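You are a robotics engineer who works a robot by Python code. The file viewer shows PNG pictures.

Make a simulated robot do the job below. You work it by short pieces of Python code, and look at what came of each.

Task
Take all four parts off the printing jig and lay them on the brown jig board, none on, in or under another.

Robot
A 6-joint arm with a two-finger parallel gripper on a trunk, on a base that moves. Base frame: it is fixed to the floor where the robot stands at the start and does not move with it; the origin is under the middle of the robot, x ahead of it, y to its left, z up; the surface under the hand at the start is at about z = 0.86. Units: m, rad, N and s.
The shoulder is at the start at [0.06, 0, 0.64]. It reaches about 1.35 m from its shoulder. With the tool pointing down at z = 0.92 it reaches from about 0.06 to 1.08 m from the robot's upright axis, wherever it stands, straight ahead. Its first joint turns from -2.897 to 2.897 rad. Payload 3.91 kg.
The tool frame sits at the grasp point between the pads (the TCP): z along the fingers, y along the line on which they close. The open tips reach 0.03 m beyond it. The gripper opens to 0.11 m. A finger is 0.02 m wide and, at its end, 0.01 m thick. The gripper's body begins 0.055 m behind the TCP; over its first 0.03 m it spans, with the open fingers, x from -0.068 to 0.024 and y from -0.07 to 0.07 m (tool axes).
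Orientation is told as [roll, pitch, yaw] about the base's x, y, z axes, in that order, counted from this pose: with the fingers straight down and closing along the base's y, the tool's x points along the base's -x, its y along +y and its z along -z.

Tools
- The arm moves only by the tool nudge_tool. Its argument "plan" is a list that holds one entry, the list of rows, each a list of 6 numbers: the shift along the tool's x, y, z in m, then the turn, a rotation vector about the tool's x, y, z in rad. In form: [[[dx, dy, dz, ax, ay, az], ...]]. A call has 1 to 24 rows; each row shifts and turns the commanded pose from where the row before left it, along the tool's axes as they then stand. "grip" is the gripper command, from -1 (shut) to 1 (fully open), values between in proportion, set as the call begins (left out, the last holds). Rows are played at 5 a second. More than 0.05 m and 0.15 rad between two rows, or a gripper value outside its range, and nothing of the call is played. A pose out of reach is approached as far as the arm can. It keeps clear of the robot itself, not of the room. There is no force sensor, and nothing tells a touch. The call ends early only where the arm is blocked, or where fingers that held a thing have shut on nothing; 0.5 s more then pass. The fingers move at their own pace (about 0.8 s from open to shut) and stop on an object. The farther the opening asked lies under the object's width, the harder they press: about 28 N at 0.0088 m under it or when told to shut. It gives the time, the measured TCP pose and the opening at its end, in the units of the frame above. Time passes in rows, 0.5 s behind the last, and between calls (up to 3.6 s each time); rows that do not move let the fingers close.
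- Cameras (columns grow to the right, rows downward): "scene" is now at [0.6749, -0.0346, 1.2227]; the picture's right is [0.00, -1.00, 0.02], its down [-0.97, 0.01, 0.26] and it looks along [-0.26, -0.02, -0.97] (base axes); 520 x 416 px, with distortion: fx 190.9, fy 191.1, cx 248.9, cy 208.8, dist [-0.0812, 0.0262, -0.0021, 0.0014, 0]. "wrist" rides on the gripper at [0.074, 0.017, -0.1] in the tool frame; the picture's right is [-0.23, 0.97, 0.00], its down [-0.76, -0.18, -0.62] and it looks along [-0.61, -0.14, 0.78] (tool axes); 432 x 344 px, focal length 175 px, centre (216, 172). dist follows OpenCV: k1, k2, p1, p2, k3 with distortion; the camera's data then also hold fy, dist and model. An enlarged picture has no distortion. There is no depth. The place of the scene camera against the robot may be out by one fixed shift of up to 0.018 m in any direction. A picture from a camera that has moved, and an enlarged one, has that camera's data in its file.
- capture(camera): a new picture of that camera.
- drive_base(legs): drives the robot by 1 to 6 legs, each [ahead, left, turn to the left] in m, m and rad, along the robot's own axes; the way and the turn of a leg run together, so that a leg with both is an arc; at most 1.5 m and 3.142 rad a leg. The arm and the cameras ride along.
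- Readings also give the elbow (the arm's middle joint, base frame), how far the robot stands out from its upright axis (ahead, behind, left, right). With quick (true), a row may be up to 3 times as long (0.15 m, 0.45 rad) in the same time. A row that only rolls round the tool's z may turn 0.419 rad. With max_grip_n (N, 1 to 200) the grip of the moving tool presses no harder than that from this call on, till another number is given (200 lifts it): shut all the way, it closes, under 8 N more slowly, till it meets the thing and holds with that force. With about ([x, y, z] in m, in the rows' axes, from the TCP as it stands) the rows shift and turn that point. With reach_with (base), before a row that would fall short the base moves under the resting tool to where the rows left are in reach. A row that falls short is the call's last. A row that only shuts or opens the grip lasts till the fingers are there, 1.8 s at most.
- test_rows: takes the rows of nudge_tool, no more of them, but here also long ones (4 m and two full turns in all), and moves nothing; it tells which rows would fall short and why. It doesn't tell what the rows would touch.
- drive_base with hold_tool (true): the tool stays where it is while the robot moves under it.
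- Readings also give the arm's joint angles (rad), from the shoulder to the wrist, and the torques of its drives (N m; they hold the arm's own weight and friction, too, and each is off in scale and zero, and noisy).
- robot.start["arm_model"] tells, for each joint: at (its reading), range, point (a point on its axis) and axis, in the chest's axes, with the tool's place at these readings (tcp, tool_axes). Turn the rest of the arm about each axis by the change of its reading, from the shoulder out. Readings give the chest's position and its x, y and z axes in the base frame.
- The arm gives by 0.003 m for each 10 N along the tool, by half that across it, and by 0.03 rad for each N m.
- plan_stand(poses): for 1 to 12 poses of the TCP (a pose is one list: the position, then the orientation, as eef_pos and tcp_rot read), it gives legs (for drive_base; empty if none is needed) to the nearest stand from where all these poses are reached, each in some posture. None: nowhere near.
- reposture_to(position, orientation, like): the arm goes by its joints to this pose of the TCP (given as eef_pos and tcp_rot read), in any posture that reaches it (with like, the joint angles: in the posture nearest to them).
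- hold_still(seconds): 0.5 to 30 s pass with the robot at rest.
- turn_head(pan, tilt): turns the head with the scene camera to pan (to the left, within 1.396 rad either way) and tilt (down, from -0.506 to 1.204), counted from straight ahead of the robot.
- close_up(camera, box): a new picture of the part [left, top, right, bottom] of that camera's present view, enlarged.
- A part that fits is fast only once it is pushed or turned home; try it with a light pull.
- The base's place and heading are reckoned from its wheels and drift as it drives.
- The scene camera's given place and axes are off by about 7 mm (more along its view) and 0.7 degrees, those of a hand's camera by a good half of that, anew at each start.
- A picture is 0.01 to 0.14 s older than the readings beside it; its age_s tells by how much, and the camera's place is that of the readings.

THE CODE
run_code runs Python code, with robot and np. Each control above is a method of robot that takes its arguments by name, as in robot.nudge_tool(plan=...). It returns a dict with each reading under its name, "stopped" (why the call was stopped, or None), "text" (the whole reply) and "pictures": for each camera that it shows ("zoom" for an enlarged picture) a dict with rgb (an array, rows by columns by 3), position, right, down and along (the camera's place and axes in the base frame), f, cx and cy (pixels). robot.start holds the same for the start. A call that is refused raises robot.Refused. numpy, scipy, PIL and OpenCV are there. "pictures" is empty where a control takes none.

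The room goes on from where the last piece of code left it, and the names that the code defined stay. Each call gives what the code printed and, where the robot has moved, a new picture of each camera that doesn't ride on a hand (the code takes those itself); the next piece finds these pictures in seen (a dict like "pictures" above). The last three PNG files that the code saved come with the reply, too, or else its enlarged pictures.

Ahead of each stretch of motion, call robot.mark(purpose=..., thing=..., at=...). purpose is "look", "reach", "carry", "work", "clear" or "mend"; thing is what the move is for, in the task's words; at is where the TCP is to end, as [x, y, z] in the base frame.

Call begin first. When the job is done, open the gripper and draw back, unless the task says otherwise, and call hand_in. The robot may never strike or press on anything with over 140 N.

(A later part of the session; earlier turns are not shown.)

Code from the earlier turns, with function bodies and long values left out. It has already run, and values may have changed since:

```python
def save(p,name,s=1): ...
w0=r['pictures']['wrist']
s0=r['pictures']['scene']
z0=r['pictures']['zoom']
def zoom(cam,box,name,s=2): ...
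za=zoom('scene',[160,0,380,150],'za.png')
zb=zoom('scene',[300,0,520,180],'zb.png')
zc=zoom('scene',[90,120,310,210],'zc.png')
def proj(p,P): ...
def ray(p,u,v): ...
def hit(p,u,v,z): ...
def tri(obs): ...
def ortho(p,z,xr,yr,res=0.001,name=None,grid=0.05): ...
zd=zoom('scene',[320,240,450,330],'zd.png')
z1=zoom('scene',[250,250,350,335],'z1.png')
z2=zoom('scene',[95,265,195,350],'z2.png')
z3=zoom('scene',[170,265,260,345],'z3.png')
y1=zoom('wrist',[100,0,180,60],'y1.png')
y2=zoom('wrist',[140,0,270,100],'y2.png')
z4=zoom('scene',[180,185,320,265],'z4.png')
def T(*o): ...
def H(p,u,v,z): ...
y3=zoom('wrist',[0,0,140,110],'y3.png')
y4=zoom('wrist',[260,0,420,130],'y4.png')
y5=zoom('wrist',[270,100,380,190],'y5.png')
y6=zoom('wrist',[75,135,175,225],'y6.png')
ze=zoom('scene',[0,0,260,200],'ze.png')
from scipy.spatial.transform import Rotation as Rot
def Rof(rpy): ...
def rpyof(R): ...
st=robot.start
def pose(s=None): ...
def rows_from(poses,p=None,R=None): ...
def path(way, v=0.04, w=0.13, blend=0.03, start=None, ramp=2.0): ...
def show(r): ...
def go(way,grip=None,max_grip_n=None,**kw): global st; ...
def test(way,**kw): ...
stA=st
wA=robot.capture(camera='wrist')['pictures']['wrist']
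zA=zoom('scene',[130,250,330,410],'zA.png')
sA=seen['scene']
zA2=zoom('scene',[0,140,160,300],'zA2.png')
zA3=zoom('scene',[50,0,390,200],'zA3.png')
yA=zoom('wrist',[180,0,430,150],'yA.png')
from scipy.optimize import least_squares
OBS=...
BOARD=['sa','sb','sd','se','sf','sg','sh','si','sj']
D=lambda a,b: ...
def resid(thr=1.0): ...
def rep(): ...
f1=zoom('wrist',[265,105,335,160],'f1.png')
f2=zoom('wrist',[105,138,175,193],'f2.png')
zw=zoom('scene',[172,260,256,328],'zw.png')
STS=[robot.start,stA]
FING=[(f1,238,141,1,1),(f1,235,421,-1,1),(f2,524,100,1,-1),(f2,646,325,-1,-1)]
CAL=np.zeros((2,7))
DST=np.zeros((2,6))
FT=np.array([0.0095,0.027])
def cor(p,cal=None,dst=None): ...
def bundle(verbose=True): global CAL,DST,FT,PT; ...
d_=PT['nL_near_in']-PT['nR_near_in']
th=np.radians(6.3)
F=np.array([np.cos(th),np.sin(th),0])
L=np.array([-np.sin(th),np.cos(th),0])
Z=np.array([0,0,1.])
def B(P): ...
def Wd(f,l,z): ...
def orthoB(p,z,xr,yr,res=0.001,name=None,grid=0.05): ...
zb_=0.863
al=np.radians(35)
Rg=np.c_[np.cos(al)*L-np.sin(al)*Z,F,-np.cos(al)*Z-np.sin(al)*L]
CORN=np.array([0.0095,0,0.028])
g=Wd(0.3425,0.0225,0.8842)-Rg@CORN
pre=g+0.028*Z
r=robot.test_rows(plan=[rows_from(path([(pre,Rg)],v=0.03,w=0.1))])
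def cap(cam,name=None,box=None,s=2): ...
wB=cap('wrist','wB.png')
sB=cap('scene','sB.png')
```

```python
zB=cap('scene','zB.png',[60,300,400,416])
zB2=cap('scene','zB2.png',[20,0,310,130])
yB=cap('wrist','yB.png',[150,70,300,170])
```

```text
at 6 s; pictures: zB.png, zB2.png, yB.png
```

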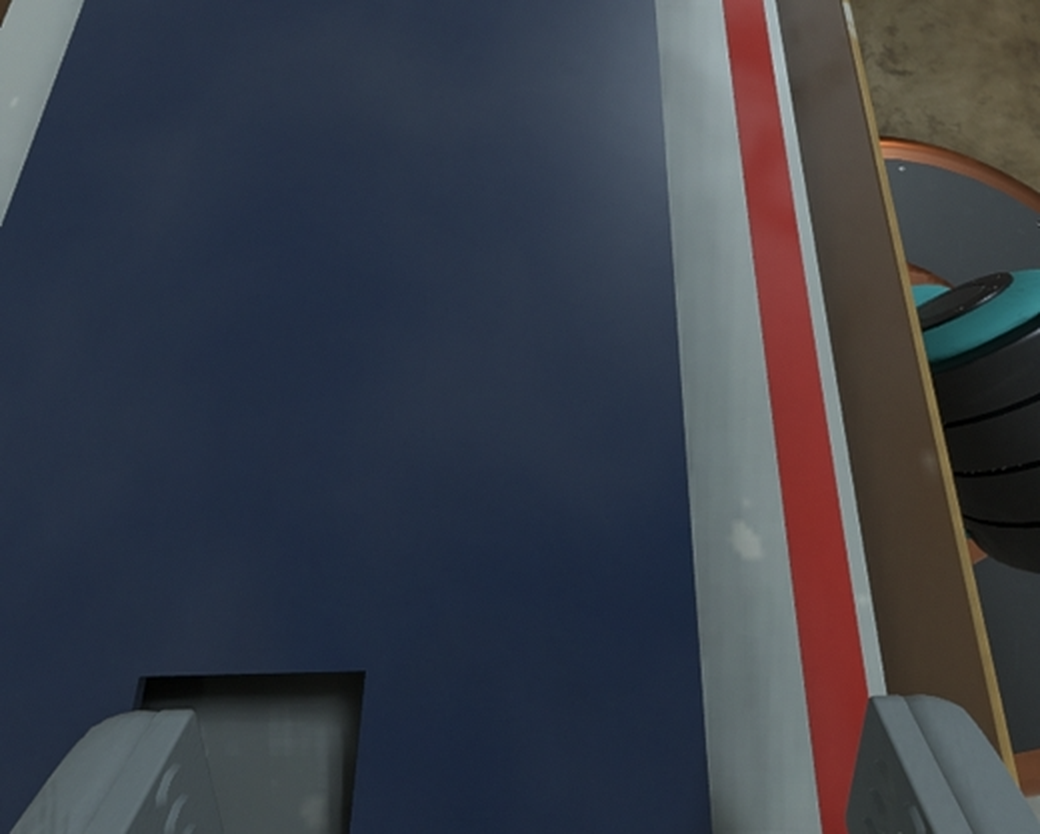

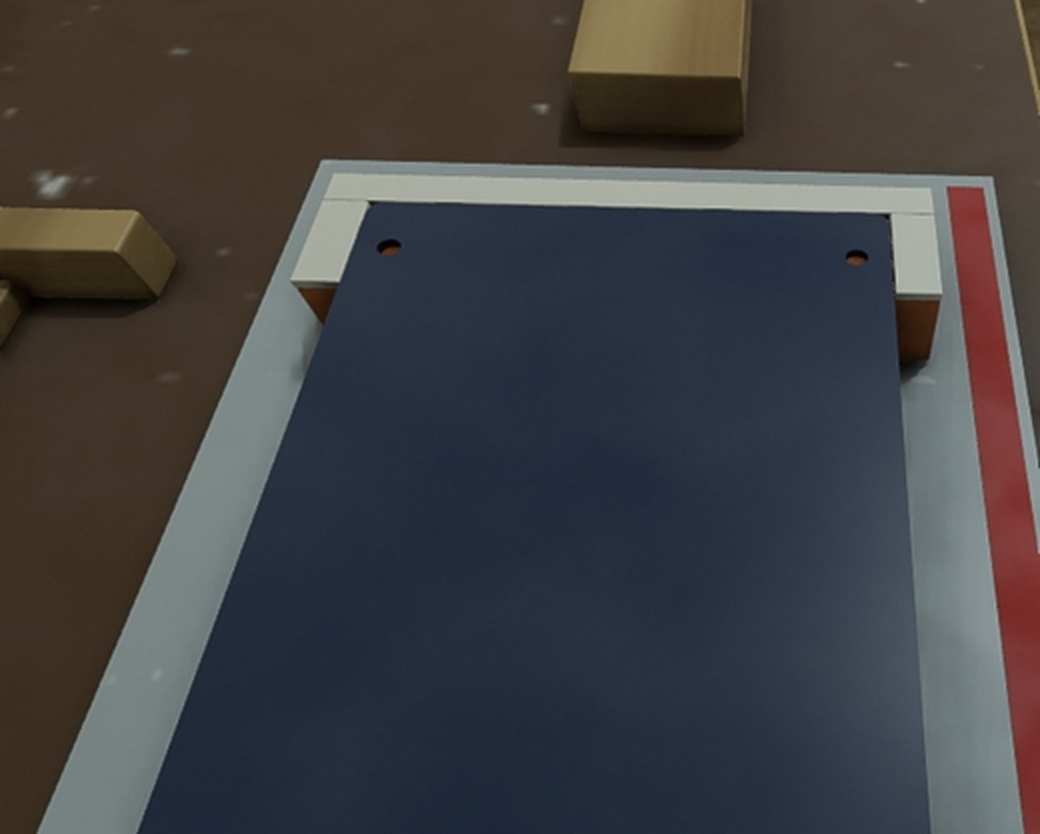

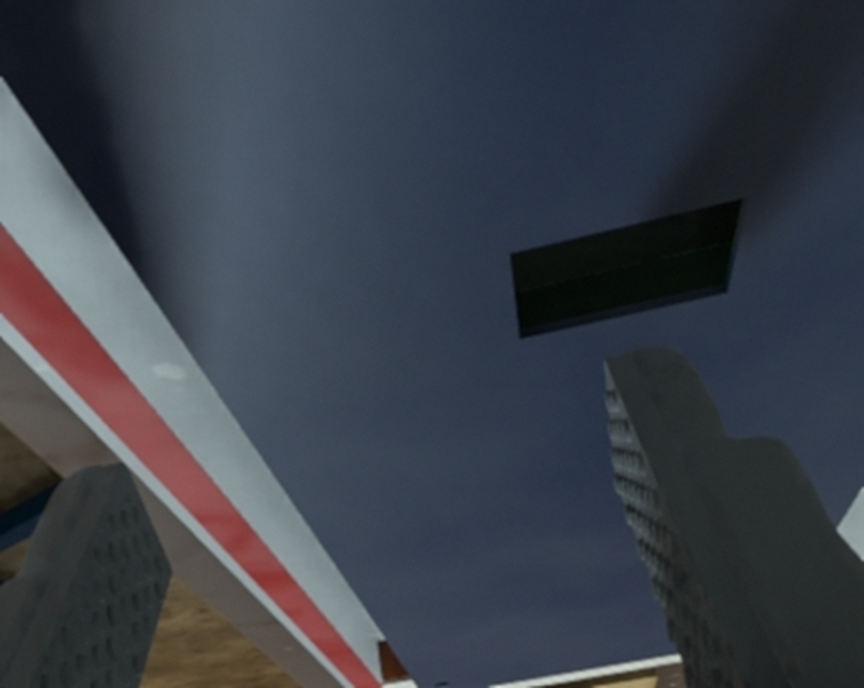

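```python
def add(n,*o): OBS.setdefault(n,[]).extend(o)
add('win2',(zB,139,677),(yB,728,293));add('win3',(zB,366,671),(yB,520,338));add('win1',(yB,746,199));add('win4',(yB,510,254))
add('shole',(wB,528,77))
add('js2',(zB,746,540),(yB,170,372),(zA,871,50),(zA3,765,806))
add('nR_far_in',(zB2,291,281));add('nR_near_in',(zB2,942,294));add('nR_far_out',(zB2,332,174));add('jig_fr',(zB2,321,160));add('HRnr',(zB2,139,210))
add('nR_near_out',(zB2,932,188),(z1,573,738));add('jig_nr',(zB2,992,177),(z1,699,740))
add('mh3',(zB2,389,247),(z1,441,304));add('mh4',(zB2,857,257),(z1,460,685))
add('sg',(zB2,223,252));add('si',(zB2,179,51))
OBS.pop('sheet1');OBS.pop('sheet2')
FING+=[(zB,193,710,-1,1),(zB,872,696,-1,-1),(yB,604,360,1,1),(yB,124,462,1,-1),(yB,172,571,-1,-1)]
bundle(False);resid();
for n in PT: print(n,B(PT[n]))
z=PT['win3'][2]
print('near edge',B(H(cor(zB),711,830,z)),B(H(cor(zB),656,2,z)))
print('far edge',B(H(cor(zB),1,226,z)))
P,R=pose();print('corner',B(P+DST[2,:3]+R@np.array([FT[0],0,FT[1]])))
```

```text
rms 16.653210885035513 256.507549388142
[[-0.0001  0.0059  0.0033  0.012  -0.0076 -0.0039 -0.0083]
 [ 0.0021  0.005   0.006   0.0137 -0.0093 -0.0017 -0.0118]]
[0.0003 0.0007 0.0026 0.0028 0.0022 0.0029 0.0033 0.0005 0.0018 0.0024
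 0.0043 0.0026 0.0026 0.0063 0.0002 0.0027]
finger [0.0098 0.029 ]
[[-0.0008  0.0019 -0.0059 -0.0006 -0.0016 -0.0012]
 [ 0.0007 -0.0033 -0.      0.0003  0.0002  0.002 ]
 [ 0.0003  0.0003  0.0073  0.0147 -0.0011 -0.0003]]
win1 0 915.3 (296, 412) [-1.1895  0.2649]
win1 1 301.9 (211, 241) [ 0.783  -2.9345]
win1 1 503.1 (746, 199) [-1.6483  0.2504]
win2 0 915.3 (391, 404) [-1.3009 -0.6004]
win2 1 301.9 (219, 307) [ 1.0056 -2.8283]
win2 1 503.1 (728, 293) [-2.6426  0.8652]
win3 1 301.9 (134, 328) [-0.1023 -2.2348]
win3 0 1087.8 (737, 279) [ 1.0033 -0.9723]
win3 0 272.7 (366, 671) [-1.1911  0.4344]
win4 1 301.9 (121, 266) [-0.2644 -2.7515]
win4 1 503.1 (510, 254) [1.0836 0.1118]
shole 1 301.9 (136, 76) [ 1.0264 -4.0532]
mh2 0 839.1 (507, 667) [ 0.421  -1.8968]
nL_near_in 0 839.1 (571, 721) [ 0.4275 -3.2019]
HLnl 0 695.7 (137, 608) [-1.1305  0.8887]
HLnl 1 301.9 (545, 243) [3.101  0.2198]
HLnr 0 467.8 (430, 534) [-0.0279 -1.2243]
HLfl 1 580.5 (806, 381) [-2.0023 -0.2595]
HLfr 0 695.7 (146, 313) [-1.5837 -0.3778]
HLfr 1 580.5 (757, 402) [-1.9315 -0.3209]
sa 1 580.5 (805, 84) [-1.8386  0.9233]
sb 1 301.9 (453, 358) [1.1613 0.2351]
sd 0 695.7 (511, 212) [-1.327   0.2825]
sh 0 869.6 (753, 135) [2.2561 0.4712]
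sh 1 943.4 (148, 275) [ 1.2871 -0.1573]
si 0 699.6 (660, 141) [-4.5495  4.9381]
si 1 174.7 (106, 131) [ 1.2435 -2.0737]
si 0 321.1 (179, 51) [167.4166 -75.7213]
js 0 915.3 (505, 109) [-0.3772  1.1218]
js 1 301.9 (375, 343) [ 0.2184 -1.2274]
nR_far_in 0 321.1 (291, 281) [-0.5761  1.7264]
nR_near_in 0 869.6 (417, 752) [0.2085 1.1181]
HRfr 1 580.5 (190, 630) [-1.1568  0.2893]
sheet_br 1 174.7 (266, 243) [-0.4367  1.1717]
js2 1 503.1 (170, 372) [ 3.6239 -0.2321]
js2 0 454.7 (871, 50) [ 2.4566 -0.858 ]
js2 0 274.8 (765, 806) [1.3125 0.1401]
mh4 0 869.6 (460, 685) [0.6062 1.2313]
win1 [0.3985 0.0328 0.9071]
win2 [0.3984 0.0137 0.9071]
win3 [0.3692 0.0137 0.9068]
win4 [0.3693 0.0328 0.907 ]
shole [0.3849 0.0759 0.9066]
bhole [0.4065 0.1233 0.9067]
mh1 [0.43   0.1507 0.9067]
mh2 [0.3328 0.1515 0.9059]
nL_far_in [0.4468 0.1391 0.9067]
nL_near_in [0.3151 0.1415 0.9048]
HLnl [0.5074 0.0021 0.8927]
HLnr [ 0.5073 -0.013   0.8922]
HLfl [0.5842 0.0016 0.892 ]
HLfr [ 0.5844 -0.0134  0.8923]
sa [0.5189 0.0159 0.8812]
sb [ 0.4854 -0.0337  0.8811]
sd [ 0.5965 -0.1035  0.8805]
se [ 0.5876 -0.0574  0.8805]
sf [ 0.523  -0.1072  0.8809]
sg [ 0.497  -0.2113  0.8815]
sh [ 0.443  -0.2468  0.8809]
si [ 0.4504 -0.4065  0.8813]
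sj [0.4866 0.0464 0.8812]
js [ 0.4518 -0.0157  0.8927]
nR_far_in [ 0.4466 -0.16    0.9069]
nR_near_in [ 0.3142 -0.1594  0.9062]
nR_far_out [ 0.4465 -0.1948  0.9073]
jig_fr [ 0.4679 -0.2288  0.8927]
HRnr [ 0.507  -0.2074  0.8929]
HRfr [ 0.584  -0.2066  0.8954]
sheet_bl [0.6139 0.0822 0.8845]
sheet_br [ 0.6127 -0.3257  0.8891]
js2 [0.3122 0.0035 0.891 ]
nR_near_out [ 0.3139 -0.1943  0.9061]
jig_nr [ 0.2929 -0.2279  0.8909]
mh3 [ 0.4289 -0.1706  0.9074]
mh4 [ 0.3316 -0.1699  0.9066]
near edge [0.3242 0.0302 0.9068] [ 0.324  -0.0937  0.9068]
far edge [ 0.4378 -0.0479  0.9068]
corner [0.3448 0.0228 0.9189]
at 6 s; pictures: none, as the robot has not moved
```

```python
OBS['si']=OBS['si'][:2]
CAL=np.zeros((2,7));DST=np.zeros((3,6))
bundle(False);resid();
def rep2():
    for n in PT: print(n,B(PT[n]))
    z=PT['win3'][2]
    print('near edge',B(H(cor(zB),711,830,z)),B(H(cor(zB),656,2,z)))
    print('far edge',B(H(cor(zB),1,226,z)))
    P,R=pose();print('corner',B(P+DST[2,:3]+R@np.array([FT[0],0,FT[1]])))
rep2()
for s,p in ((STS[0],s0),(STS[1],sA),(STS[2],sB),(STS[0],w0),(STS[1],wA),(STS[2],wB)):
    P,R=pose(s);print(R.T@(p['position']-P),R.T@p['right'],R.T@p['down'],R.T@p['along'])
```

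```text
rms 1.631371045188276 11.605136770243394
[[-0.0002  0.0052  0.0044  0.0139 -0.0055 -0.0017 -0.009 ]
 [ 0.0027  0.0038  0.0066  0.0111 -0.0127 -0.0014 -0.0125]]
[0.0003 0.0006 0.0022 0.0029 0.0025 0.0035 0.0034 0.0006 0.0016 0.0022
 0.0044 0.0035 0.0026 0.0063 0.0003 0.0023]
finger [0.01   0.0304]
[[-0.0006  0.001  -0.0044 -0.002  -0.0016 -0.0021]
 [ 0.0007 -0.004  -0.     -0.0001 -0.0003  0.0009]
 [-0.      0.0001  0.007   0.0167 -0.0004 -0.0004]]
win1 1 301.9 (211, 241) [ 0.6817 -2.3128]
win1 1 503.1 (746, 199) [-1.8915  0.18  ]
win2 0 915.3 (391, 404) [-1.0868 -0.4554]
win2 0 454.7 (349, 167) [-1.003   0.2591]
win2 1 301.9 (219, 307) [ 0.9296 -2.3121]
win2 1 503.1 (728, 293) [-2.7381  0.7764]
win3 1 301.9 (134, 328) [-0.1309 -1.7425]
win3 0 1087.8 (737, 279) [ 0.9295 -1.0349]
win3 0 272.7 (366, 671) [-1.3827  0.4581]
win4 1 301.9 (121, 266) [-0.3084 -2.1538]
win4 1 503.1 (510, 254) [1.0073 0.0454]
shole 1 301.9 (136, 76) [ 0.9407 -3.3898]
nL_near_in 0 839.1 (571, 721) [ 0.4001 -2.0405]
HLnl 1 580.5 (751, 48) [-1.0595  0.6948]
HLnl 1 301.9 (545, 243) [3.0341 0.371 ]
HLfl 1 580.5 (806, 381) [-2.0869 -0.3897]
HLfr 0 695.7 (146, 313) [-1.2622 -0.427 ]
HLfr 1 580.5 (757, 402) [-2.0488 -0.4154]
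sa 1 580.5 (805, 84) [-1.9208  1.071 ]
sb 1 580.5 (592, 9) [-0.6014  1.0225]
sb 1 301.9 (453, 358) [1.1142 0.3574]
sd 0 695.7 (511, 212) [-1.2766  0.2009]
sg 0 321.1 (223, 252) [ 1.3125 -0.3964]
sh 0 869.6 (753, 135) [1.9299 0.0904]
sh 1 943.4 (148, 275) [ 1.0347 -0.3481]
si 1 174.7 (106, 131) [ 1.1176 -0.5069]
nR_far_in 0 321.1 (291, 281) [-0.9343  1.3687]
HRfr 1 580.5 (190, 630) [-1.1854  0.305 ]
js2 1 503.1 (170, 372) [ 3.2977 -0.223 ]
js2 0 454.7 (871, 50) [ 2.8736 -0.904 ]
js2 0 274.8 (765, 806) [1.5645 0.1123]
win1 [0.3985 0.0317 0.9053]
win2 [0.3983 0.0125 0.9052]
win3 [0.3691 0.0126 0.905 ]
win4 [0.3693 0.0318 0.9052]
shole [0.385  0.075  0.9046]
bhole [0.4069 0.1227 0.9044]
mh1 [0.4305 0.1501 0.9043]
mh2 [0.3329 0.1509 0.9039]
nL_far_in [0.4474 0.1385 0.9044]
nL_near_in [0.3151 0.1409 0.9029]
HLnl [0.5079 0.0007 0.8905]
HLnr [ 0.5076 -0.0145  0.8901]
HLfl [ 0.5849 -0.      0.8896]
HLfr [ 0.5851 -0.0151  0.89  ]
sa [0.5194 0.0145 0.8789]
sb [ 0.4857 -0.0353  0.8789]
sd [ 0.5971 -0.1058  0.8781]
se [ 0.5882 -0.0594  0.8781]
sf [ 0.523  -0.1093  0.8786]
sg [ 0.4965 -0.2141  0.8794]
sh [ 0.4419 -0.2498  0.8787]
si [ 0.4507 -0.4145  0.8787]
sj [0.4872 0.0452 0.8788]
js [ 0.452  -0.0171  0.8907]
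nR_far_in [ 0.4462 -0.162   0.9055]
nR_near_in [ 0.3133 -0.1612  0.9048]
nR_far_out [ 0.4459 -0.197   0.9057]
jig_fr [ 0.4673 -0.2315  0.891 ]
HRnr [ 0.5066 -0.2101  0.891 ]
HRfr [ 0.5842 -0.2096  0.8937]
sheet_bl [0.6151 0.0808 0.8825]
sheet_br [ 0.6123 -0.3332  0.8823]
js2 [0.3116 0.0025 0.8892]
nR_near_out [ 0.3128 -0.1962  0.9046]
jig_nr [ 0.2915 -0.2301  0.8893]
mh3 [ 0.4283 -0.1727  0.9058]
mh4 [ 0.3307 -0.1718  0.9051]
near edge [0.3238 0.0294 0.905 ] [ 0.3232 -0.0955  0.905 ]
far edge [ 0.4378 -0.0496  0.905 ]
corner [0.3445 0.022  0.9173]
[-0.0785 -0.0029 -0.0107] [-0.0013 -0.9997 -0.0248] [ 0.966   0.0051 -0.2584] [ 0.2584 -0.0244  0.9657]
[-0.0789 -0.0019 -0.0106] [ 0.0004 -0.9997 -0.0263] [ 0.9654  0.0072 -0.2607] [ 0.2608 -0.0253  0.9651]
[-0.0792 -0.0036 -0.0116] [ 0.0012 -0.9996 -0.0274] [ 0.966   0.0083 -0.2583] [ 0.2585 -0.0262  0.9656]
[ 0.0724  0.0179 -0.1013] [-0.2258  0.9741 -0.0014] [-0.7627 -0.1777 -0.6217] [-0.606  -0.1394  0.7832]
[ 0.0736  0.019  -0.1016] [-0.228   0.9737  0.0012] [-0.7637 -0.1781 -0.6205] [-0.604  -0.1424  0.7842]
[ 0.0741  0.0177 -0.1011] [-0.2281  0.9736  0.0003] [-0.7608 -0.1779 -0.6241] [-0.6076 -0.1425  0.7814]
at 6 s; pictures: none, as the robot has not moved
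```

```python
MNT=[]
for ps in ((s0,sA,sB),(w0,wA,wB)):
    t=[];Ms=[]
    for s,p in zip(STS,ps):
        P,R=pose(s);t.append(R.T@(p['position']-P));Ms.append(R.T@np.c_[p['right'],p['down'],p['along']])
    MNT.append((np.mean(t,0),Rot.from_matrix(np.array(Ms)).mean().as_matrix()))
def spose(k,dst=None):
    dst=DST if dst is None else dst
    P,R=pose(STS[k])
    if k<len(dst): P=P+dst[k,:3];R=Rot.from_rotvec(dst[k,3:]).as_matrix()@R
    return P,R
def cor(p,cal=None,dst=None):
    c=(CAL if cal is None else cal)[p['cam']];t,M=MNT[p['cam']];P,R=spose(p['st'],dst)
    q=dict(p);q['position']=P+R@(t+c[:3]);q['right'],q['down'],q['along']=(R@M@Rot.from_rotvec(c[3:6]).as_matrix()).T;q['f']=p['f']*(1+c[6])
    if 'fy' in p:q['fy']=p['fy']*(1+c[6])
    return q
def bundle(sf=0.01,sp=0.0008,sr=0.002,cams=(0,1),fing=True):
    global CAL,PT,DST,FT
    O={n:[o for o in OBS[n] if o[0]['cam'] in cams] for n in OBS}
    names=[n for n in O if len({(o[0]['cam'],o[0]['st']) for o in O[n]})>1]
    X0=np.array([T(*O[n])[0] for n in names]);ns=len(STS);n0=16+6*ns
    G={}
    for i,n in enumerate(names):
        for p,u,v in O[n]: G.setdefault(id(p),[p,[],[]]);G[id(p)][1].append(i);G[id(p)][2].append([u/2,v/2])
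    bi=[names.index(n) for n in BOARD if n in names]
    def res(x):
        cal=x[:14].reshape(2,7);ft=x[14:16];dst=x[16:n0].reshape(-1,6);X=x[n0:].reshape(-1,3);r=[]
        for p,ii,uv in G.values(): r+=list(((proj(cor(p,cal,dst),X[ii])-uv)/np.hypot(0.6,p['f']*0.0008)).ravel())
        for p,u,v,sx,sy in FING:
            if not fing or p['cam'] not in cams: continue
            k=p['st'];P,R=spose(k,dst);q=P+R@np.array([sx*ft[0],sy*STS[k]['grip_width']/2,ft[1]])
            r+=list((proj(cor(p,cal,dst),q[None])[0]-[u/2,v/2])/(p['f']*(0.003 if p['cam'] else 0.008)))
        zb=X[bi,2];r+=list((zb-zb.mean())/0.0005)
        r+=list(cal[0,:3]/0.01)+list(cal[0,3:6]/0.01)+list(cal[1,:3]/0.003)+list(cal[1,3:6]/0.006)+list(cal[:,6]/sf)
        r+=list(dst[:,:3].ravel()/sp)+list(dst[:,3:].ravel()/sr)+[(ft[0]-0.01)/0.002,(ft[1]-0.03)/0.003]
        return np.array(r)
    s=least_squares(res,np.r_[np.zeros(14),0.0095,0.028,np.zeros(6*ns),X0.ravel()],x_scale=0.01,method='lm')
    CAL=s.x[:14].reshape(2,7);FT=s.x[14:16];DST=s.x[16:n0].reshape(-1,6);PT=dict(zip(names,s.x[n0:].reshape(-1,3)))
    print('rms',np.sqrt(np.mean(s.fun**2)),np.abs(s.fun).max());print(CAL);print('finger',FT);print(DST)
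def brief():
    P,R=spose(2);print('corner',B(P+R@np.array([FT[0],0,FT[1]])),'win3',B(PT['win3']),'win4',B(PT['win4']),'board',PT['sa'][2]);print()
for kw in (dict(cams=(0,),fing=False),dict(cams=(1,),fing=True),dict(fing=False),dict(cams=(0,)),dict()):
    print(kw);bundle(**kw);brief()
resid(1.5)
```

```text
{'cams': (0,), 'fing': False}
rms 0.34280223960648176 1.2349819502622827
[[-0.0044  0.0002 -0.007   0.0083  0.0015 -0.0087 -0.0025]
 [ 0.      0.      0.      0.      0.      0.      0.    ]]
finger [0.01 0.03]
[[-0.0001 -0.0001  0.0001  0.0008 -0.0002  0.0017]
 [ 0.001   0.     -0.0004  0.0007 -0.0001 -0.0002]
 [-0.0009  0.0001  0.0003 -0.0008  0.0001 -0.0014]]
corner [0.3436 0.0224 0.911 ] win3 [0.3678 0.0097 0.9108] win4 [0.3679 0.0298 0.9106] board 0.882977461702296

{'cams': (1,), 'fing': True}
rms 0.3631925518565203 2.0258317066321263
[[ 0.      0.      0.      0.      0.      0.      0.    ]
 [-0.0061 -0.001   0.003   0.0037 -0.0019 -0.0026  0.0021]]
finger [0.0095 0.0288]
[[-0.0002 -0.0002  0.0001 -0.0005  0.0005  0.0002]
 [ 0.0008  0.0005 -0.      0.0004 -0.0003  0.0003]
 [-0.0005 -0.0003 -0.0001 -0.0001  0.0001 -0.0002]]
corner [0.3439 0.0223 0.9119] win3 [0.3679 0.0121 0.8995] win4 [0.3677 0.0315 0.8996] board 0.8705861745463409

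{'fing': False}
rms 1.1139079644194352 4.550473380166296
[[-0.0033 -0.0022 -0.0012  0.0083 -0.0004 -0.0042 -0.0048]
 [-0.0097 -0.0003 -0.0038  0.0078 -0.0146 -0.0054 -0.0113]]
finger [0.01 0.03]
[[-0.     -0.0001  0.0002 -0.0019 -0.0024 -0.0007]
 [ 0.0016 -0.0006 -0.0015 -0.005  -0.0003 -0.0001]
 [-0.0016  0.0007  0.0012  0.0089  0.0005  0.0008]]
corner [0.343  0.0234 0.9118] win3 [0.3665 0.0097 0.9034] win4 [0.3667 0.0296 0.9035] board 0.8757840287089823

{'cams': (0,)}
rms 0.5029678426159058 3.305627512085894
[[-0.0015 -0.0001 -0.0039  0.0093  0.0002 -0.0048  0.0008]
 [ 0.      0.      0.      0.      0.      0.      0.    ]]
finger [0.0166 0.0246]
[[ 0.      0.0003 -0.0003  0.0006 -0.0009  0.0014]
 [ 0.0009 -0.0012 -0.0007  0.0012 -0.0004 -0.0001]
 [-0.001   0.0009  0.001  -0.0009  0.0003 -0.0019]]
corner [0.3436 0.0317 0.9123] win3 [0.3678 0.0106 0.9078] win4 [0.3679 0.0306 0.9075] board 0.8801266278750942

{}
rms 1.2627001952108636 5.341478435995477
[[ 0.0042 -0.0007  0.0012  0.0113 -0.0036 -0.      0.005 ]
 [-0.0077  0.0006  0.0032  0.0133 -0.0142 -0.0016 -0.0082]]
finger [0.0098 0.0302]
[[-0.0006  0.0018 -0.0022 -0.0025 -0.0035 -0.0012]
 [ 0.0014 -0.0026 -0.002  -0.0025 -0.002   0.0002]
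 [-0.0009  0.0008  0.0043  0.0077 -0.0003 -0.0014]]
corner [0.3438 0.0231 0.9148] win3 [0.3682 0.0126 0.9025] win4 [0.3684 0.0318 0.9027] board 0.8758952210267863

win1 1 301.9 (211, 241) [ 0.1797 -1.7326]
win2 1 301.9 (219, 307) [ 0.6602 -1.6452]
win4 1 301.9 (121, 266) [-1.1101 -1.5996]
shole 1 301.9 (136, 76) [ 0.3326 -2.3104]
nL_near_in 0 839.1 (571, 721) [ 0.7204 -1.6244]
HLnl 1 301.9 (545, 243) [2.8995 0.8616]
HLfl 1 580.5 (806, 381) [-1.98   -0.7169]
HLfr 0 695.7 (146, 313) [-1.5925 -0.6663]
HLfr 1 580.5 (757, 402) [-2.0097 -0.7026]
sa 1 580.5 (805, 84) [-1.9553  1.1315]
sd 0 695.7 (511, 212) [-1.5481  0.0324]
sd 1 301.9 (713, 457) [0.6723 1.6247]
sh 0 869.6 (753, 135) [ 1.7008 -0.2547]
js2 0 272.7 (746, 540) [-1.0553  1.5475]
js2 1 503.1 (170, 372) [ 2.1817 -0.6251]
js2 0 454.7 (871, 50) [ 2.434  -1.3659]
at 6 s; pictures: none, as the robot has not moved
```

```python
for kw in (dict(sp=0.005,sr=0.02),dict(sp=0.005,sr=0.002),dict(sp=0.0008,sr=0.02),dict(sp=0.005,sr=0.02,sf=0.001)):
    print(kw);bundle(**kw);brief()
resid(1.0)
for s in STS: print(s['chest position'],s['chest axes'],s['joint angles'])
```

```text
{'sp': 0.005, 'sr': 0.02}
rms 0.9709711499097509 4.131440230137472
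[[ 0.0069 -0.0003 -0.0003  0.0163 -0.0074 -0.0079 -0.0073]
 [-0.0071 -0.0006  0.0033  0.0022 -0.0063 -0.0021 -0.0118]]
finger [0.0095 0.0277]
[[-0.0082  0.0048 -0.007  -0.0045 -0.0149 -0.0016]
 [ 0.0048 -0.0028 -0.0015  0.0047 -0.0063 -0.0018]
 [ 0.0034 -0.002   0.0085  0.0254 -0.0132 -0.0046]]
corner [0.3481 0.0214 0.9212] win3 [0.3722 0.0122 0.9095] win4 [0.3724 0.0309 0.9098] board 0.8855788468240372

{'sp': 0.005, 'sr': 0.002}
rms 1.071244606548373 4.333606891274195
[[ 0.0066 -0.      0.0003  0.0081 -0.0009 -0.0046 -0.0029]
 [-0.0082  0.0005  0.003   0.0098 -0.0141 -0.0056 -0.0097]]
finger [0.0095 0.028 ]
[[-0.0048  0.005  -0.0091 -0.0019 -0.0026 -0.0008]
 [ 0.0035 -0.0031 -0.0003 -0.0046  0.0002 -0.    ]
 [ 0.0014 -0.002   0.0094  0.0087  0.0003  0.0007]]
corner [0.3457 0.0211 0.922 ] win3 [0.3697 0.0118 0.9101] win4 [0.3698 0.0306 0.9102] board 0.8839944462321462

{'sp': 0.0008, 'sr': 0.02}
rms 1.1749055986800268 4.829974467210392
[[ 0.0046 -0.0005 -0.0002  0.0213 -0.0057 -0.0062  0.0017]
 [-0.0061 -0.0001  0.0026  0.0037 -0.0067 -0.0029 -0.0092]]
finger [0.0099 0.0292]
[[-0.0023  0.001  -0.001  -0.0032 -0.0054 -0.0114]
 [ 0.0019 -0.002  -0.0029  0.0091 -0.0081 -0.0111]
 [ 0.0004  0.001   0.0039  0.0248 -0.013  -0.0136]]
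corner [0.3453 0.0242 0.9151] win3 [0.3699 0.0135 0.9028] win4 [0.3702 0.0327 0.903 ] board 0.8776861923282807

{'sp': 0.005, 'sr': 0.02, 'sf': 0.001}
rms 0.9896899312498466 4.223946097721151
[[ 0.0068 -0.0004 -0.0004  0.0196 -0.007  -0.0077 -0.0007]
 [-0.0065 -0.0005  0.0026  0.0045 -0.0061 -0.0019 -0.0004]]
finger [0.0095 0.0283]
[[-0.0078  0.0046 -0.0055 -0.0034 -0.0131 -0.0022]
 [ 0.0045 -0.003  -0.002   0.0102 -0.0109 -0.0017]
 [ 0.0033 -0.0015  0.0074  0.0273 -0.0169 -0.0036]]
corner [0.3482 0.0216 0.9196] win3 [0.3724 0.0123 0.9079] win4 [0.3726 0.031  0.9082] board 0.8844307414011692

win1 0 454.7 (357, 272) [-1.0188  0.0252]
win1 1 301.9 (211, 241) [ 0.3225 -1.1104]
win1 1 503.1 (746, 199) [-1.7026  0.2721]
win2 0 915.3 (391, 404) [-1.0412 -0.5118]
win2 0 454.7 (349, 167) [-1.5225  0.44  ]
win2 1 301.9 (219, 307) [ 0.7375 -1.1897]
win2 0 1087.8 (287, 286) [-1.5875  0.3383]
win2 0 272.7 (139, 677) [ 1.258  -0.1546]
win2 1 503.1 (728, 293) [-2.0032  0.8447]
win3 0 1087.8 (737, 279) [ 1.14   -1.1399]
win3 0 272.7 (366, 671) [-1.0929  0.5457]
win4 0 915.3 (320, 530) [0.224  1.0354]
win4 1 503.1 (510, 254) [1.1649 0.0851]
shole 1 301.9 (136, 76) [ 0.4283 -1.8102]
shole 1 174.7 (528, 77) [-1.0171  1.3187]
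HLnl 0 695.7 (137, 608) [-0.6408  1.0016]
HLnl 0 467.8 (449, 620) [1.4156 0.4282]
HLnl 1 301.9 (545, 243) [2.6528 1.1559]
HLfl 1 580.5 (806, 381) [-1.1383 -0.7509]
HLfr 0 695.7 (146, 313) [-1.14   -0.7202]
HLfr 1 580.5 (757, 402) [-1.3036 -0.7607]
sa 1 580.5 (805, 84) [-1.2623  1.117 ]
sb 1 301.9 (453, 358) [1.1362 0.9648]
sh 0 869.6 (753, 135) [1.2474 0.6414]
sh 1 943.4 (148, 275) [ 1.1491 -0.215 ]
nR_far_in 0 321.1 (291, 281) [-1.2817  1.2289]
jig_fr 0 869.6 (694, 70) [-0.3755 -1.0396]
HRfr 1 580.5 (190, 630) [-1.0992  0.4813]
js2 0 272.7 (746, 540) [-1.1392  1.6492]
js2 1 503.1 (170, 372) [ 2.85   -0.9866]
js2 0 454.7 (871, 50) [ 2.9638 -1.3907]
js2 0 274.8 (765, 806) [ 1.619  -0.1818]
jig_nr 0 869.6 (699, 740) [-0.6146 -1.3071]
[0.0626, 0.0006, 0.6396] [[1.0, 0.0, -0.0027], [0.0, 1.0, 0.0001], [0.0027, -0.0001, 1.0]] [0.059, -0.052, 0.0, 1.365, 0.002, 1.824, -0.059]
[0.0607, -0.0, 0.6396] [[1.0, 0.0, -0.0006], [0.0, 1.0, 0.0001], [0.0006, -0.0001, 1.0]] [-0.138, -0.506, 0.0, 2.08, -0.003, 1.566, 1.606]
[0.0609, -0.0001, 0.6396] [[1.0, 0.0, -0.0009], [0.0, 1.0, 0.0001], [0.0009, -0.0001, 1.0]] [-0.609, -0.457, 0.0, 2.262, -0.525, 1.646, 2.115]
at 6 s; pictures: none, as the robot has not moved
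```

```python
SH=np.zeros(3)
def cor(p,cal=None,dst=None,sh=None):
    c=(CAL if cal is None else cal)[p['cam']];t,M=MNT[p['cam']];P,R=spose(p['st'],dst);sh=SH if sh is None else sh
    q=dict(p);q['position']=P+R@(t+c[:3])+(sh if p['cam']==0 else 0);q['right'],q['down'],q['along']=(R@M@Rot.from_rotvec(c[3:6]).as_matrix()).T;q['f']=p['f']*(1+c[6])
    if 'fy' in p:q['fy']=p['fy']*(1+c[6])
    return q
def bundle(sf=0.003,sp=0.0008,sr=0.002):
    global CAL,PT,DST,FT,SH
    O=OBS
    names=[n for n in O if len({(o[0]['cam'],o[0]['st']) for o in O[n]})>1]
    X0=np.array([T(*O[n])[0] for n in names]);ns=len(STS);n0=19+6*ns
    G={}
    for i,n in enumerate(names):
        for p,u,v in O[n]: G.setdefault(id(p),[p,[],[]]);G[id(p)][1].append(i);G[id(p)][2].append([u/2,v/2])
    bi=[names.index(n) for n in BOARD if n in names]
    def res(x):
        cal=x[:14].reshape(2,7);ft=x[14:16];sh=x[16:19];dst=x[19:n0].reshape(-1,6);X=x[n0:].reshape(-1,3);r=[]
        for p,ii,uv in G.values(): r+=list(((proj(cor(p,cal,dst,sh),X[ii])-uv)/np.hypot(0.6,p['f']*0.0008)).ravel())
        for p,u,v,sx,sy in FING:
            k=p['st'];P,R=spose(k,dst);q=P+R@np.array([sx*ft[0],sy*STS[k]['grip_width']/2,ft[1]])
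            r+=list((proj(cor(p,cal,dst,sh),q[None])[0]-[u/2,v/2])/(p['f']*(0.003 if p['cam'] else 0.008)))
        zb=X[bi,2];r+=list((zb-zb.mean())/0.0005)
        r+=list(cal[0,:3]/0.006)+list(cal[0,3:6]/0.01)+list(cal[1,:3]/0.004)+list(cal[1,3:6]/0.006)+list(cal[:,6]/sf)+list(sh/0.01)
        r+=list(dst[:,:3].ravel()/sp)+list(dst[:,3:].ravel()/sr)+[(ft[0]-0.01)/0.002,(ft[1]-0.03)/0.003]
        return np.array(r)
    s=least_squares(res,np.r_[np.zeros(14),0.0095,0.028,np.zeros(3+6*ns),X0.ravel()],x_scale=0.01,method='lm')
    CAL=s.x[:14].reshape(2,7);FT=s.x[14:16];SH=s.x[16:19];DST=s.x[19:n0].reshape(-1,6);PT=dict(zip(names,s.x[n0:].reshape(-1,3)))
    print('rms',np.sqrt(np.mean(s.fun**2)),np.abs(s.fun).max());print(CAL);print('finger',FT,'shift',SH);print(DST)
bundle();brief();resid(1.0);rep2()
zb_=PT['sa'][2]
print('block far bottom',B(H(cor(zd),131,339,zb_)),B(H(cor(zd),803,267,zb_)),'near',B(H(cor(zd),128,480,zb_)))
print('board right',B(H(cor(zd),791,668,zb_)),B(H(cor(zd),901,0,zb_)),B(H(cor(y6),367,263,zb_)))
print('board far left',B(H(cor(y5),741,166,zb_)),B(H(cor(y5),567,217,zb_)))
print('board near left',B(H(cor(z2),327,790,zb_)))
for n,(p,u,v) in dict(a=(z1,513,266),b=(z1,529,707),c=(z2,318,288),d=(z2,453,699)).items():print(n,B(H(cor(p),u,v,PT['win3'][2])))
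```

```text
rms 0.5098183792636857 2.359878323995619
[[-0.0038  0.0012 -0.0067  0.009   0.0015 -0.0114  0.001 ]
 [-0.006  -0.0009  0.0041  0.0035 -0.0026 -0.0015 -0.0007]]
finger [0.0097 0.0302] shift [-0.0011  0.0026 -0.0121]
[[-0.0009  0.0001 -0.0006  0.0008  0.0004  0.0018]
 [ 0.0013 -0.0001 -0.0001  0.002   0.0005  0.0002]
 [-0.0004  0.0001  0.0007 -0.0019 -0.0009 -0.0017]]
corner [0.3441 0.0219 0.9114] win3 [0.3681 0.0121 0.8994] win4 [0.368  0.0316 0.8996] board 0.8718529009025241

HLnl 1 301.9 (545, 243) [1.5263 0.8137]
win1 [0.3975 0.0316 0.8997]
win2 [0.3977 0.0121 0.8996]
win3 [0.3681 0.0121 0.8994]
win4 [0.368  0.0316 0.8996]
shole [0.3835 0.0755 0.8993]
bhole [0.4053 0.1244 0.8991]
mh1 [0.429  0.1525 0.899 ]
mh2 [0.3297 0.1519 0.8992]
nL_far_in [0.4464 0.1409 0.8989]
nL_near_in [0.3117 0.1413 0.8984]
HLnl [0.5094 0.0014 0.8838]
HLnr [ 0.5094 -0.014   0.8833]
HLfl [0.5882 0.0015 0.8843]
HLfr [ 0.5886 -0.0139  0.8847]
sa [0.5212 0.0158 0.8719]
sb [ 0.4871 -0.0355  0.8721]
sd [ 0.6016 -0.1061  0.8719]
se [ 0.5922 -0.059   0.872 ]
sf [ 0.5262 -0.1103  0.8719]
sg [ 0.5003 -0.2171  0.8722]
sh [ 0.4453 -0.2535  0.872 ]
si [ 0.4562 -0.422   0.872 ]
sj [0.4882 0.0469 0.8717]
js [ 0.4528 -0.0172  0.8842]
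nR_far_in [ 0.4483 -0.1648  0.8992]
nR_near_in [ 0.3132 -0.1656  0.8991]
nR_far_out [ 0.4485 -0.2002  0.8995]
jig_fr [ 0.4706 -0.2351  0.8843]
HRnr [ 0.5104 -0.2131  0.8838]
HRfr [ 0.5895 -0.2118  0.8855]
sheet_bl [0.6178 0.0826 0.8785]
sheet_br [ 0.6197 -0.3377  0.8732]
js2 [0.3106 0.0011 0.8839]
nR_near_out [ 0.313  -0.2013  0.8994]
jig_nr [ 0.2915 -0.2361  0.8841]
mh3 [ 0.4305 -0.1756  0.8996]
mh4 [ 0.3311 -0.1761  0.8995]
near edge [0.3231 0.0287 0.8994] [ 0.3232 -0.0973  0.8994]
far edge [ 0.4373 -0.0495  0.8994]
corner [0.3441 0.022  0.9114]
block far bottom [ 0.4101 -0.2762  0.8719] [ 0.4115 -0.4682  0.8719] near [ 0.3625 -0.2763  0.8719]
board right [ 0.269  -0.4846  0.8719] [ 0.4914 -0.4834  0.8719] [ 0.7343 -0.4803  0.8719]
board far left [0.8196 0.2329 0.8719] [0.8201 0.179  0.8719]
board near left [0.2669 0.2292 0.8719]
a [ 0.4378 -0.1911  0.8994]
b [ 0.323  -0.1914  0.8994]
c [0.4367 0.1669 0.8994]
d [0.3222 0.1664 0.8994]
at 6 s; pictures: none, as the robot has not moved
```

```python
P,R=pose()
g=P+Wd(0.0015,0.0025,-0.019)
robot.mark(purpose='reach',thing='blue panel on the printing jig',at=list(map(float,g)))
go([(P+Wd(0.0015,0.0025,-0.009),R),(g,R)],v=0.005,ramp=1.0)
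STS.append(st);print(B(pose()[0]-g))
zC=cap('scene','zC.png',[60,300,400,416])
yC=cap('wrist','yC.png',[150,90,300,190])
```

```text
{'stopped': None, 'clock': 7.6, 'eef_pos': [0.3387, 0.0716, 0.9226], 'tcp_rot': [-0.002, -0.606, -1.46], 'grip_width': 0.0665, 'joint angles': [-0.614, -0.447, 0.0, 2.29, -0.522, 1.614, 2.138], 'joint torques': [-0.58, -0.53, -0.69, -17.73, -0.72, 0.6, 0.19]}
[-0.0015  0.0004  0.0006]
at 8 s; pictures: scene, zC.png, yC.png
```

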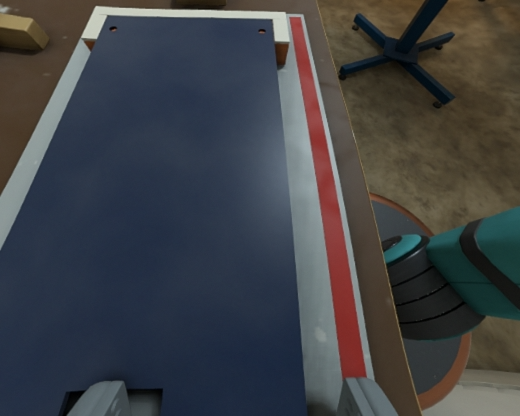

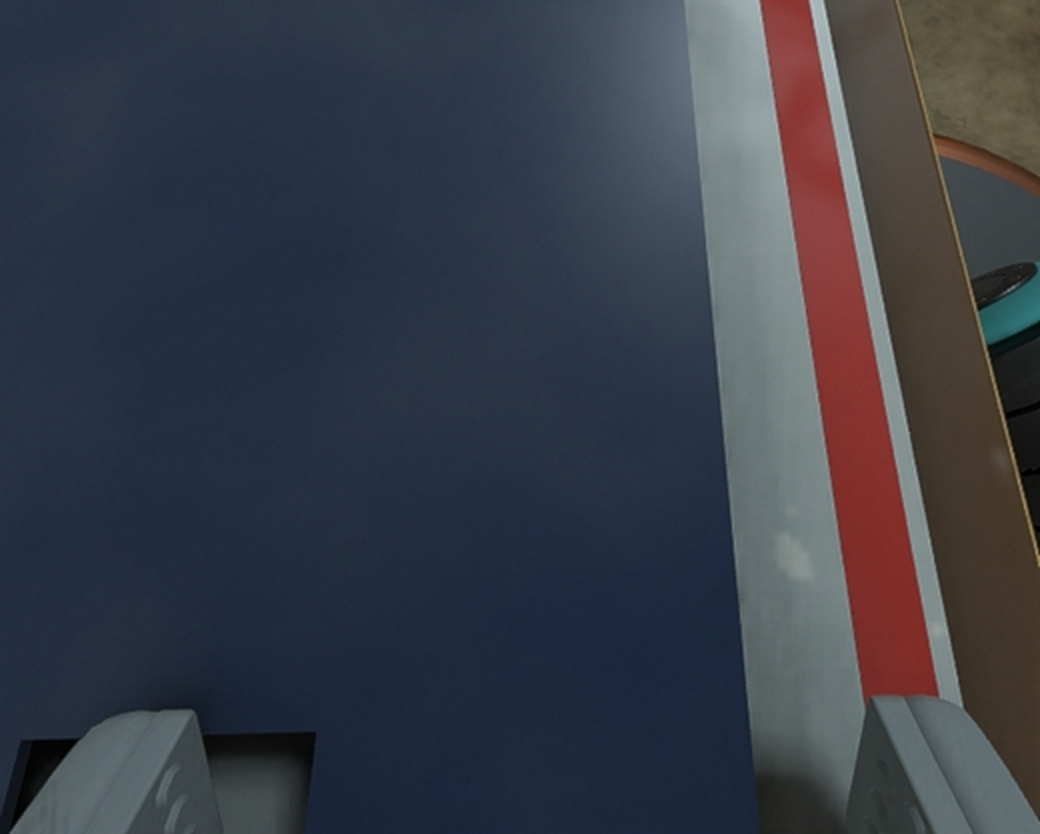

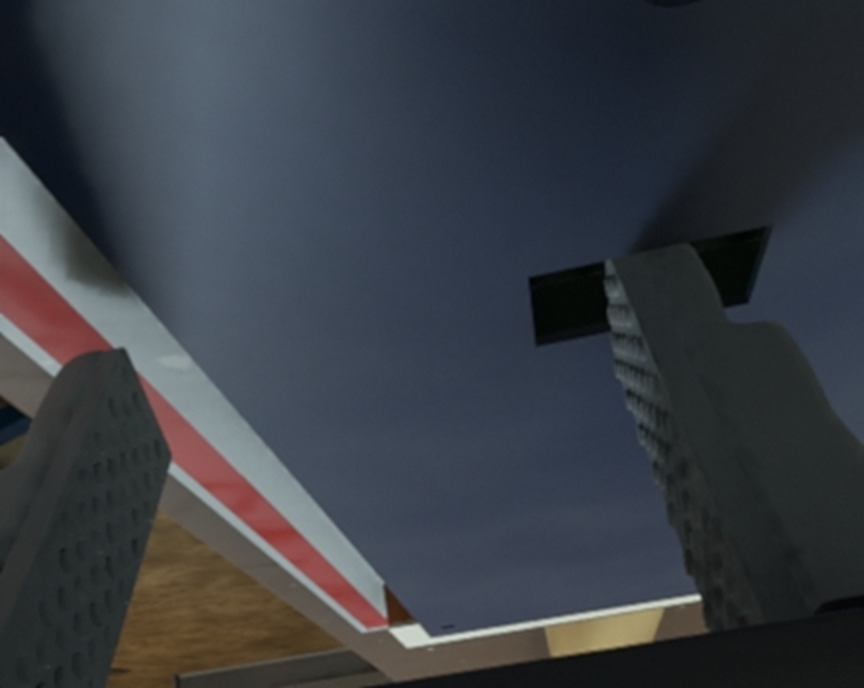

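```python
add('win2',(zC,21,741),(yC,750,303));add('win3',(zC,317,732),(yC,535,346));add('win1',(yC,773,225));add('win4',(yC,528,278))
FING+=[(zC,193,710,-1,1),(zC,872,696,-1,-1),(yC,124,347,1,-1),(yC,171,458,-1,-1)]
bundle();resid(1.0)
P,R=spose(3);print('corner',B(P+R@np.array([FT[0],0,FT[1]])),'win3',B(PT['win3']),'win4',B(PT['win4']))
print('near edge',B(H(cor(zC),759,830,PT['win3'][2])))
```

```text
rms 0.5124288219384455 2.3817939465323614
[[-0.0038  0.0012 -0.0064  0.0091  0.0017 -0.0113  0.0014]
 [-0.006  -0.0008  0.0048  0.0036 -0.0026 -0.0017 -0.0007]]
finger [0.0097 0.0306] shift [-0.0011  0.0026 -0.0122]
[[-0.0011  0.0001 -0.0007  0.001   0.0007  0.002 ]
 [ 0.0011 -0.0001 -0.0002  0.0021  0.0006  0.0004]
 [-0.0006  0.0003  0.0005 -0.0021 -0.0008 -0.0015]
 [ 0.0005 -0.0002  0.0004 -0.0002 -0.0004 -0.0005]]
win1 0 915.3 (296, 412) [-0.1741  1.0119]
win1 0 1087.8 (307, 537) [ 1.0555 -0.486 ]
HLnl 1 301.9 (545, 243) [1.5405 0.8134]
corner [0.345  0.0243 0.8923] win3 [0.3679 0.0121 0.8989] win4 [0.3679 0.0316 0.8991]
near edge [0.3229 0.0205 0.8989]
at 8 s; pictures: none, as the robot has not moved
```

```python
st=robot.nudge_tool(plan=[[[0]*6]],grip=-1);show(st)
if 0.040<st['grip_width']<0.048:
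    P,R=pose()
    robot.mark(purpose='carry',thing='blue panel',at=list(map(float,P+0.03*Z)))
    go([(P+0.006*Z,R,0.003),(P+0.03*Z,R,0.008)],ramp=1.0)
    STS.append(st)
    wD=cap('wrist','wD.png');sD=cap('scene','sD.png')
```

```text
{'stopped': None, 'clock': 8.9, 'eef_pos': [0.339, 0.0714, 0.9224], 'tcp_rot': [-0.002, -0.606, -1.46], 'grip_width': 0.0452, 'joint angles': [-0.613, -0.445, 0.0, 2.29, -0.522, 1.614, 2.136], 'joint torques': [-1.46, 0.31, 0.32, -15.99, -0.61, 0.03, 0.28]}
{'stopped': None, 'clock': 10.8, 'eef_pos': [0.3393, 0.0702, 0.9522], 'tcp_rot': [-0.002, -0.602, -1.463], 'grip_width': 0.0452, 'joint angles': [-0.613, -0.457, 0.0, 2.239, -0.522, 1.665, 2.108], 'joint torques': [-1.11, -1.06, -0.87, -20.27, -1.67, 1.02, 0.22]}
at 11 s; pictures: scene, wD.png, sD.png
```

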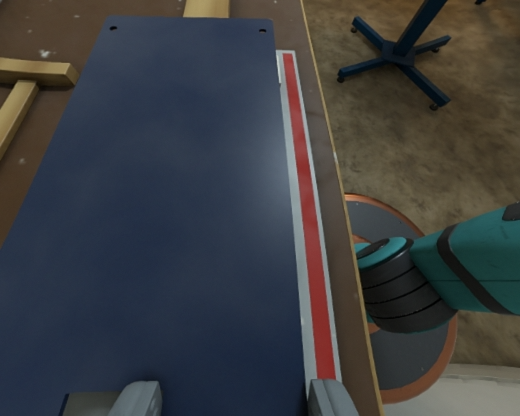

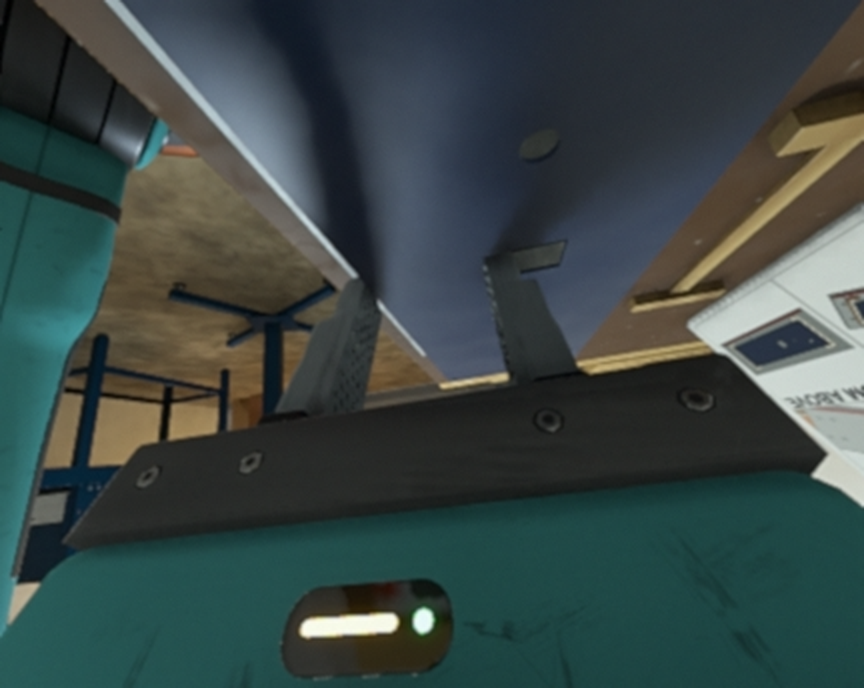

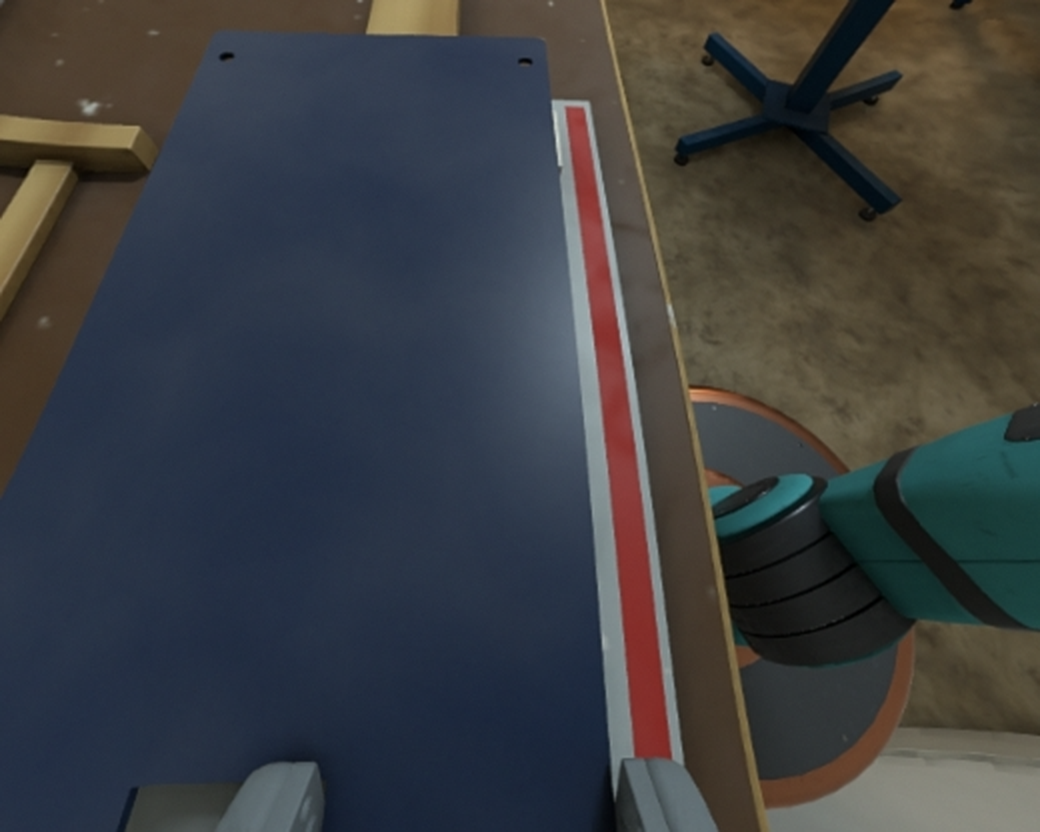

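```python
Pg,Rgm=spose(3)
PC=Rgm.T@(Wd(0.380,-0.0122,0.899)-Pg)   # panel top centre in the tool frame
PCORN=[Rgm.T@(Wd(f,l,0.899)-Pg) for f in (0.323,0.437) for l in (-0.191,0.1666)]
def ppose(f,l,z,phi):
    R=Rot.from_rotvec(Z*np.radians(phi)).as_matrix()@Rgm
    return Wd(f,l,z)-R@PC,R
way=[ppose(0.38,-0.08,0.948,12),ppose(0.395,-0.34,0.95,72),ppose(0.46,-0.415,0.945,90)]
pp=path(way,v=0.028,w=0.1,ramp=3)
for q,Q in pp:
    c=np.array([B(q+Q@k) for k in PCORN]);print(B(q),c[2,:2],c[0,:2],c[:,0].min().round(3))
fin=ppose(0.612,-0.411,0.879,90)
print(robot.test_rows(plan=[rows_from(pp+[fin])])['text'])
```

```text
[0.3444 0.0281 0.9534] [ 0.4387 -0.1956] [ 0.3247 -0.1967] 0.321
[0.343  0.0155 0.9567] [ 0.4451 -0.2047] [ 0.3312 -0.2099] 0.315
[ 0.3406 -0.0052  0.9621] [ 0.4555 -0.2191] [ 0.3421 -0.231 ] 0.305
[ 0.3382 -0.0314  0.9676] [ 0.4692 -0.2359] [ 0.3571 -0.2564] 0.293
[ 0.337 -0.058  0.971] [ 0.4843 -0.251 ] [ 0.3742 -0.2807] 0.281
[ 0.3368 -0.0849  0.9722] [ 0.5003 -0.2644] [ 0.3932 -0.3035] 0.271
[ 0.3372 -0.112   0.9724] [ 0.5161 -0.2762] [ 0.4129 -0.3247] 0.261
[ 0.3375 -0.139   0.9726] [ 0.5304 -0.2866] [ 0.432  -0.3441] 0.251
[ 0.3379 -0.1661  0.9727] [ 0.5432 -0.2958] [ 0.4503 -0.362 ] 0.243
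[ 0.3383 -0.1932  0.9729] [ 0.5543 -0.3041] [ 0.4677 -0.3782] 0.235
[ 0.3386 -0.2203  0.9731] [ 0.5637 -0.3114] [ 0.4841 -0.393 ] 0.228
[ 0.339  -0.2474  0.9733] [ 0.5713 -0.318 ] [ 0.4993 -0.4063] 0.222
[ 0.3393 -0.2744  0.9734] [ 0.5771 -0.324 ] [ 0.5133 -0.4184] 0.217
[ 0.3397 -0.3015  0.9736] [ 0.5809 -0.3296] [ 0.5258 -0.4294] 0.213
[ 0.3406 -0.3284  0.9737] [ 0.5834 -0.3349] [ 0.5374 -0.4392] 0.21
[ 0.3461 -0.3536  0.9735] [ 0.5885 -0.3397] [ 0.5514 -0.4475] 0.213
[ 0.3567 -0.377   0.9728] [ 0.5973 -0.3439] [ 0.5689 -0.4543] 0.223
[ 0.3724 -0.3985  0.9718] [ 0.6099 -0.3477] [ 0.5897 -0.4599] 0.238
[ 0.3893 -0.4195  0.9706] [ 0.6225 -0.3516] [ 0.6105 -0.465 ] 0.255
[ 0.4029 -0.4363  0.9697] [ 0.6318 -0.355 ] [ 0.6264 -0.4689] 0.269
[ 0.4112 -0.4464  0.9692] [ 0.637  -0.3572] [ 0.6356 -0.4712] 0.278
[ 0.4141 -0.45    0.969 ] [ 0.6388 -0.358 ] [ 0.6388 -0.472 ] 0.281
every row is in reach
at 11 s; pictures: scene
```

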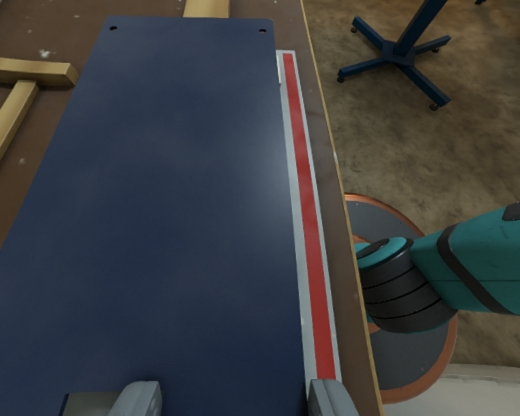

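```python
robot.mark(purpose='carry',thing='blue panel',at=list(map(float,fin[0])))
go(way,v=0.028,w=0.1,ramp=3);STS.append(st)
print(B(pose()[0]-way[-1][0]),Rot.from_matrix(pose()[1]@way[-1][1].T).as_rotvec())
wE=cap('wrist','wE.png');sE=cap('scene','sE.png')
```

```text
{'stopped': None, 'clock': 15.8, 'eef_pos': [0.4613, -0.4007, 0.9693], 'tcp_rot': [-0.014, -0.611, 0.117], 'grip_width': 0.0451, 'joint angles': [0.969, -0.15, 0.0, 1.976, 0.607, 1.072, -1.312], 'joint torques': [-0.56, -19.49, -0.44, -21.16, 1.29, 0.16, 0.06]}
[0.0005 0.0011 0.0003] [-0.0097 -0.0059 -0.0002]
at 16 s; pictures: scene, wE.png, sE.png
```

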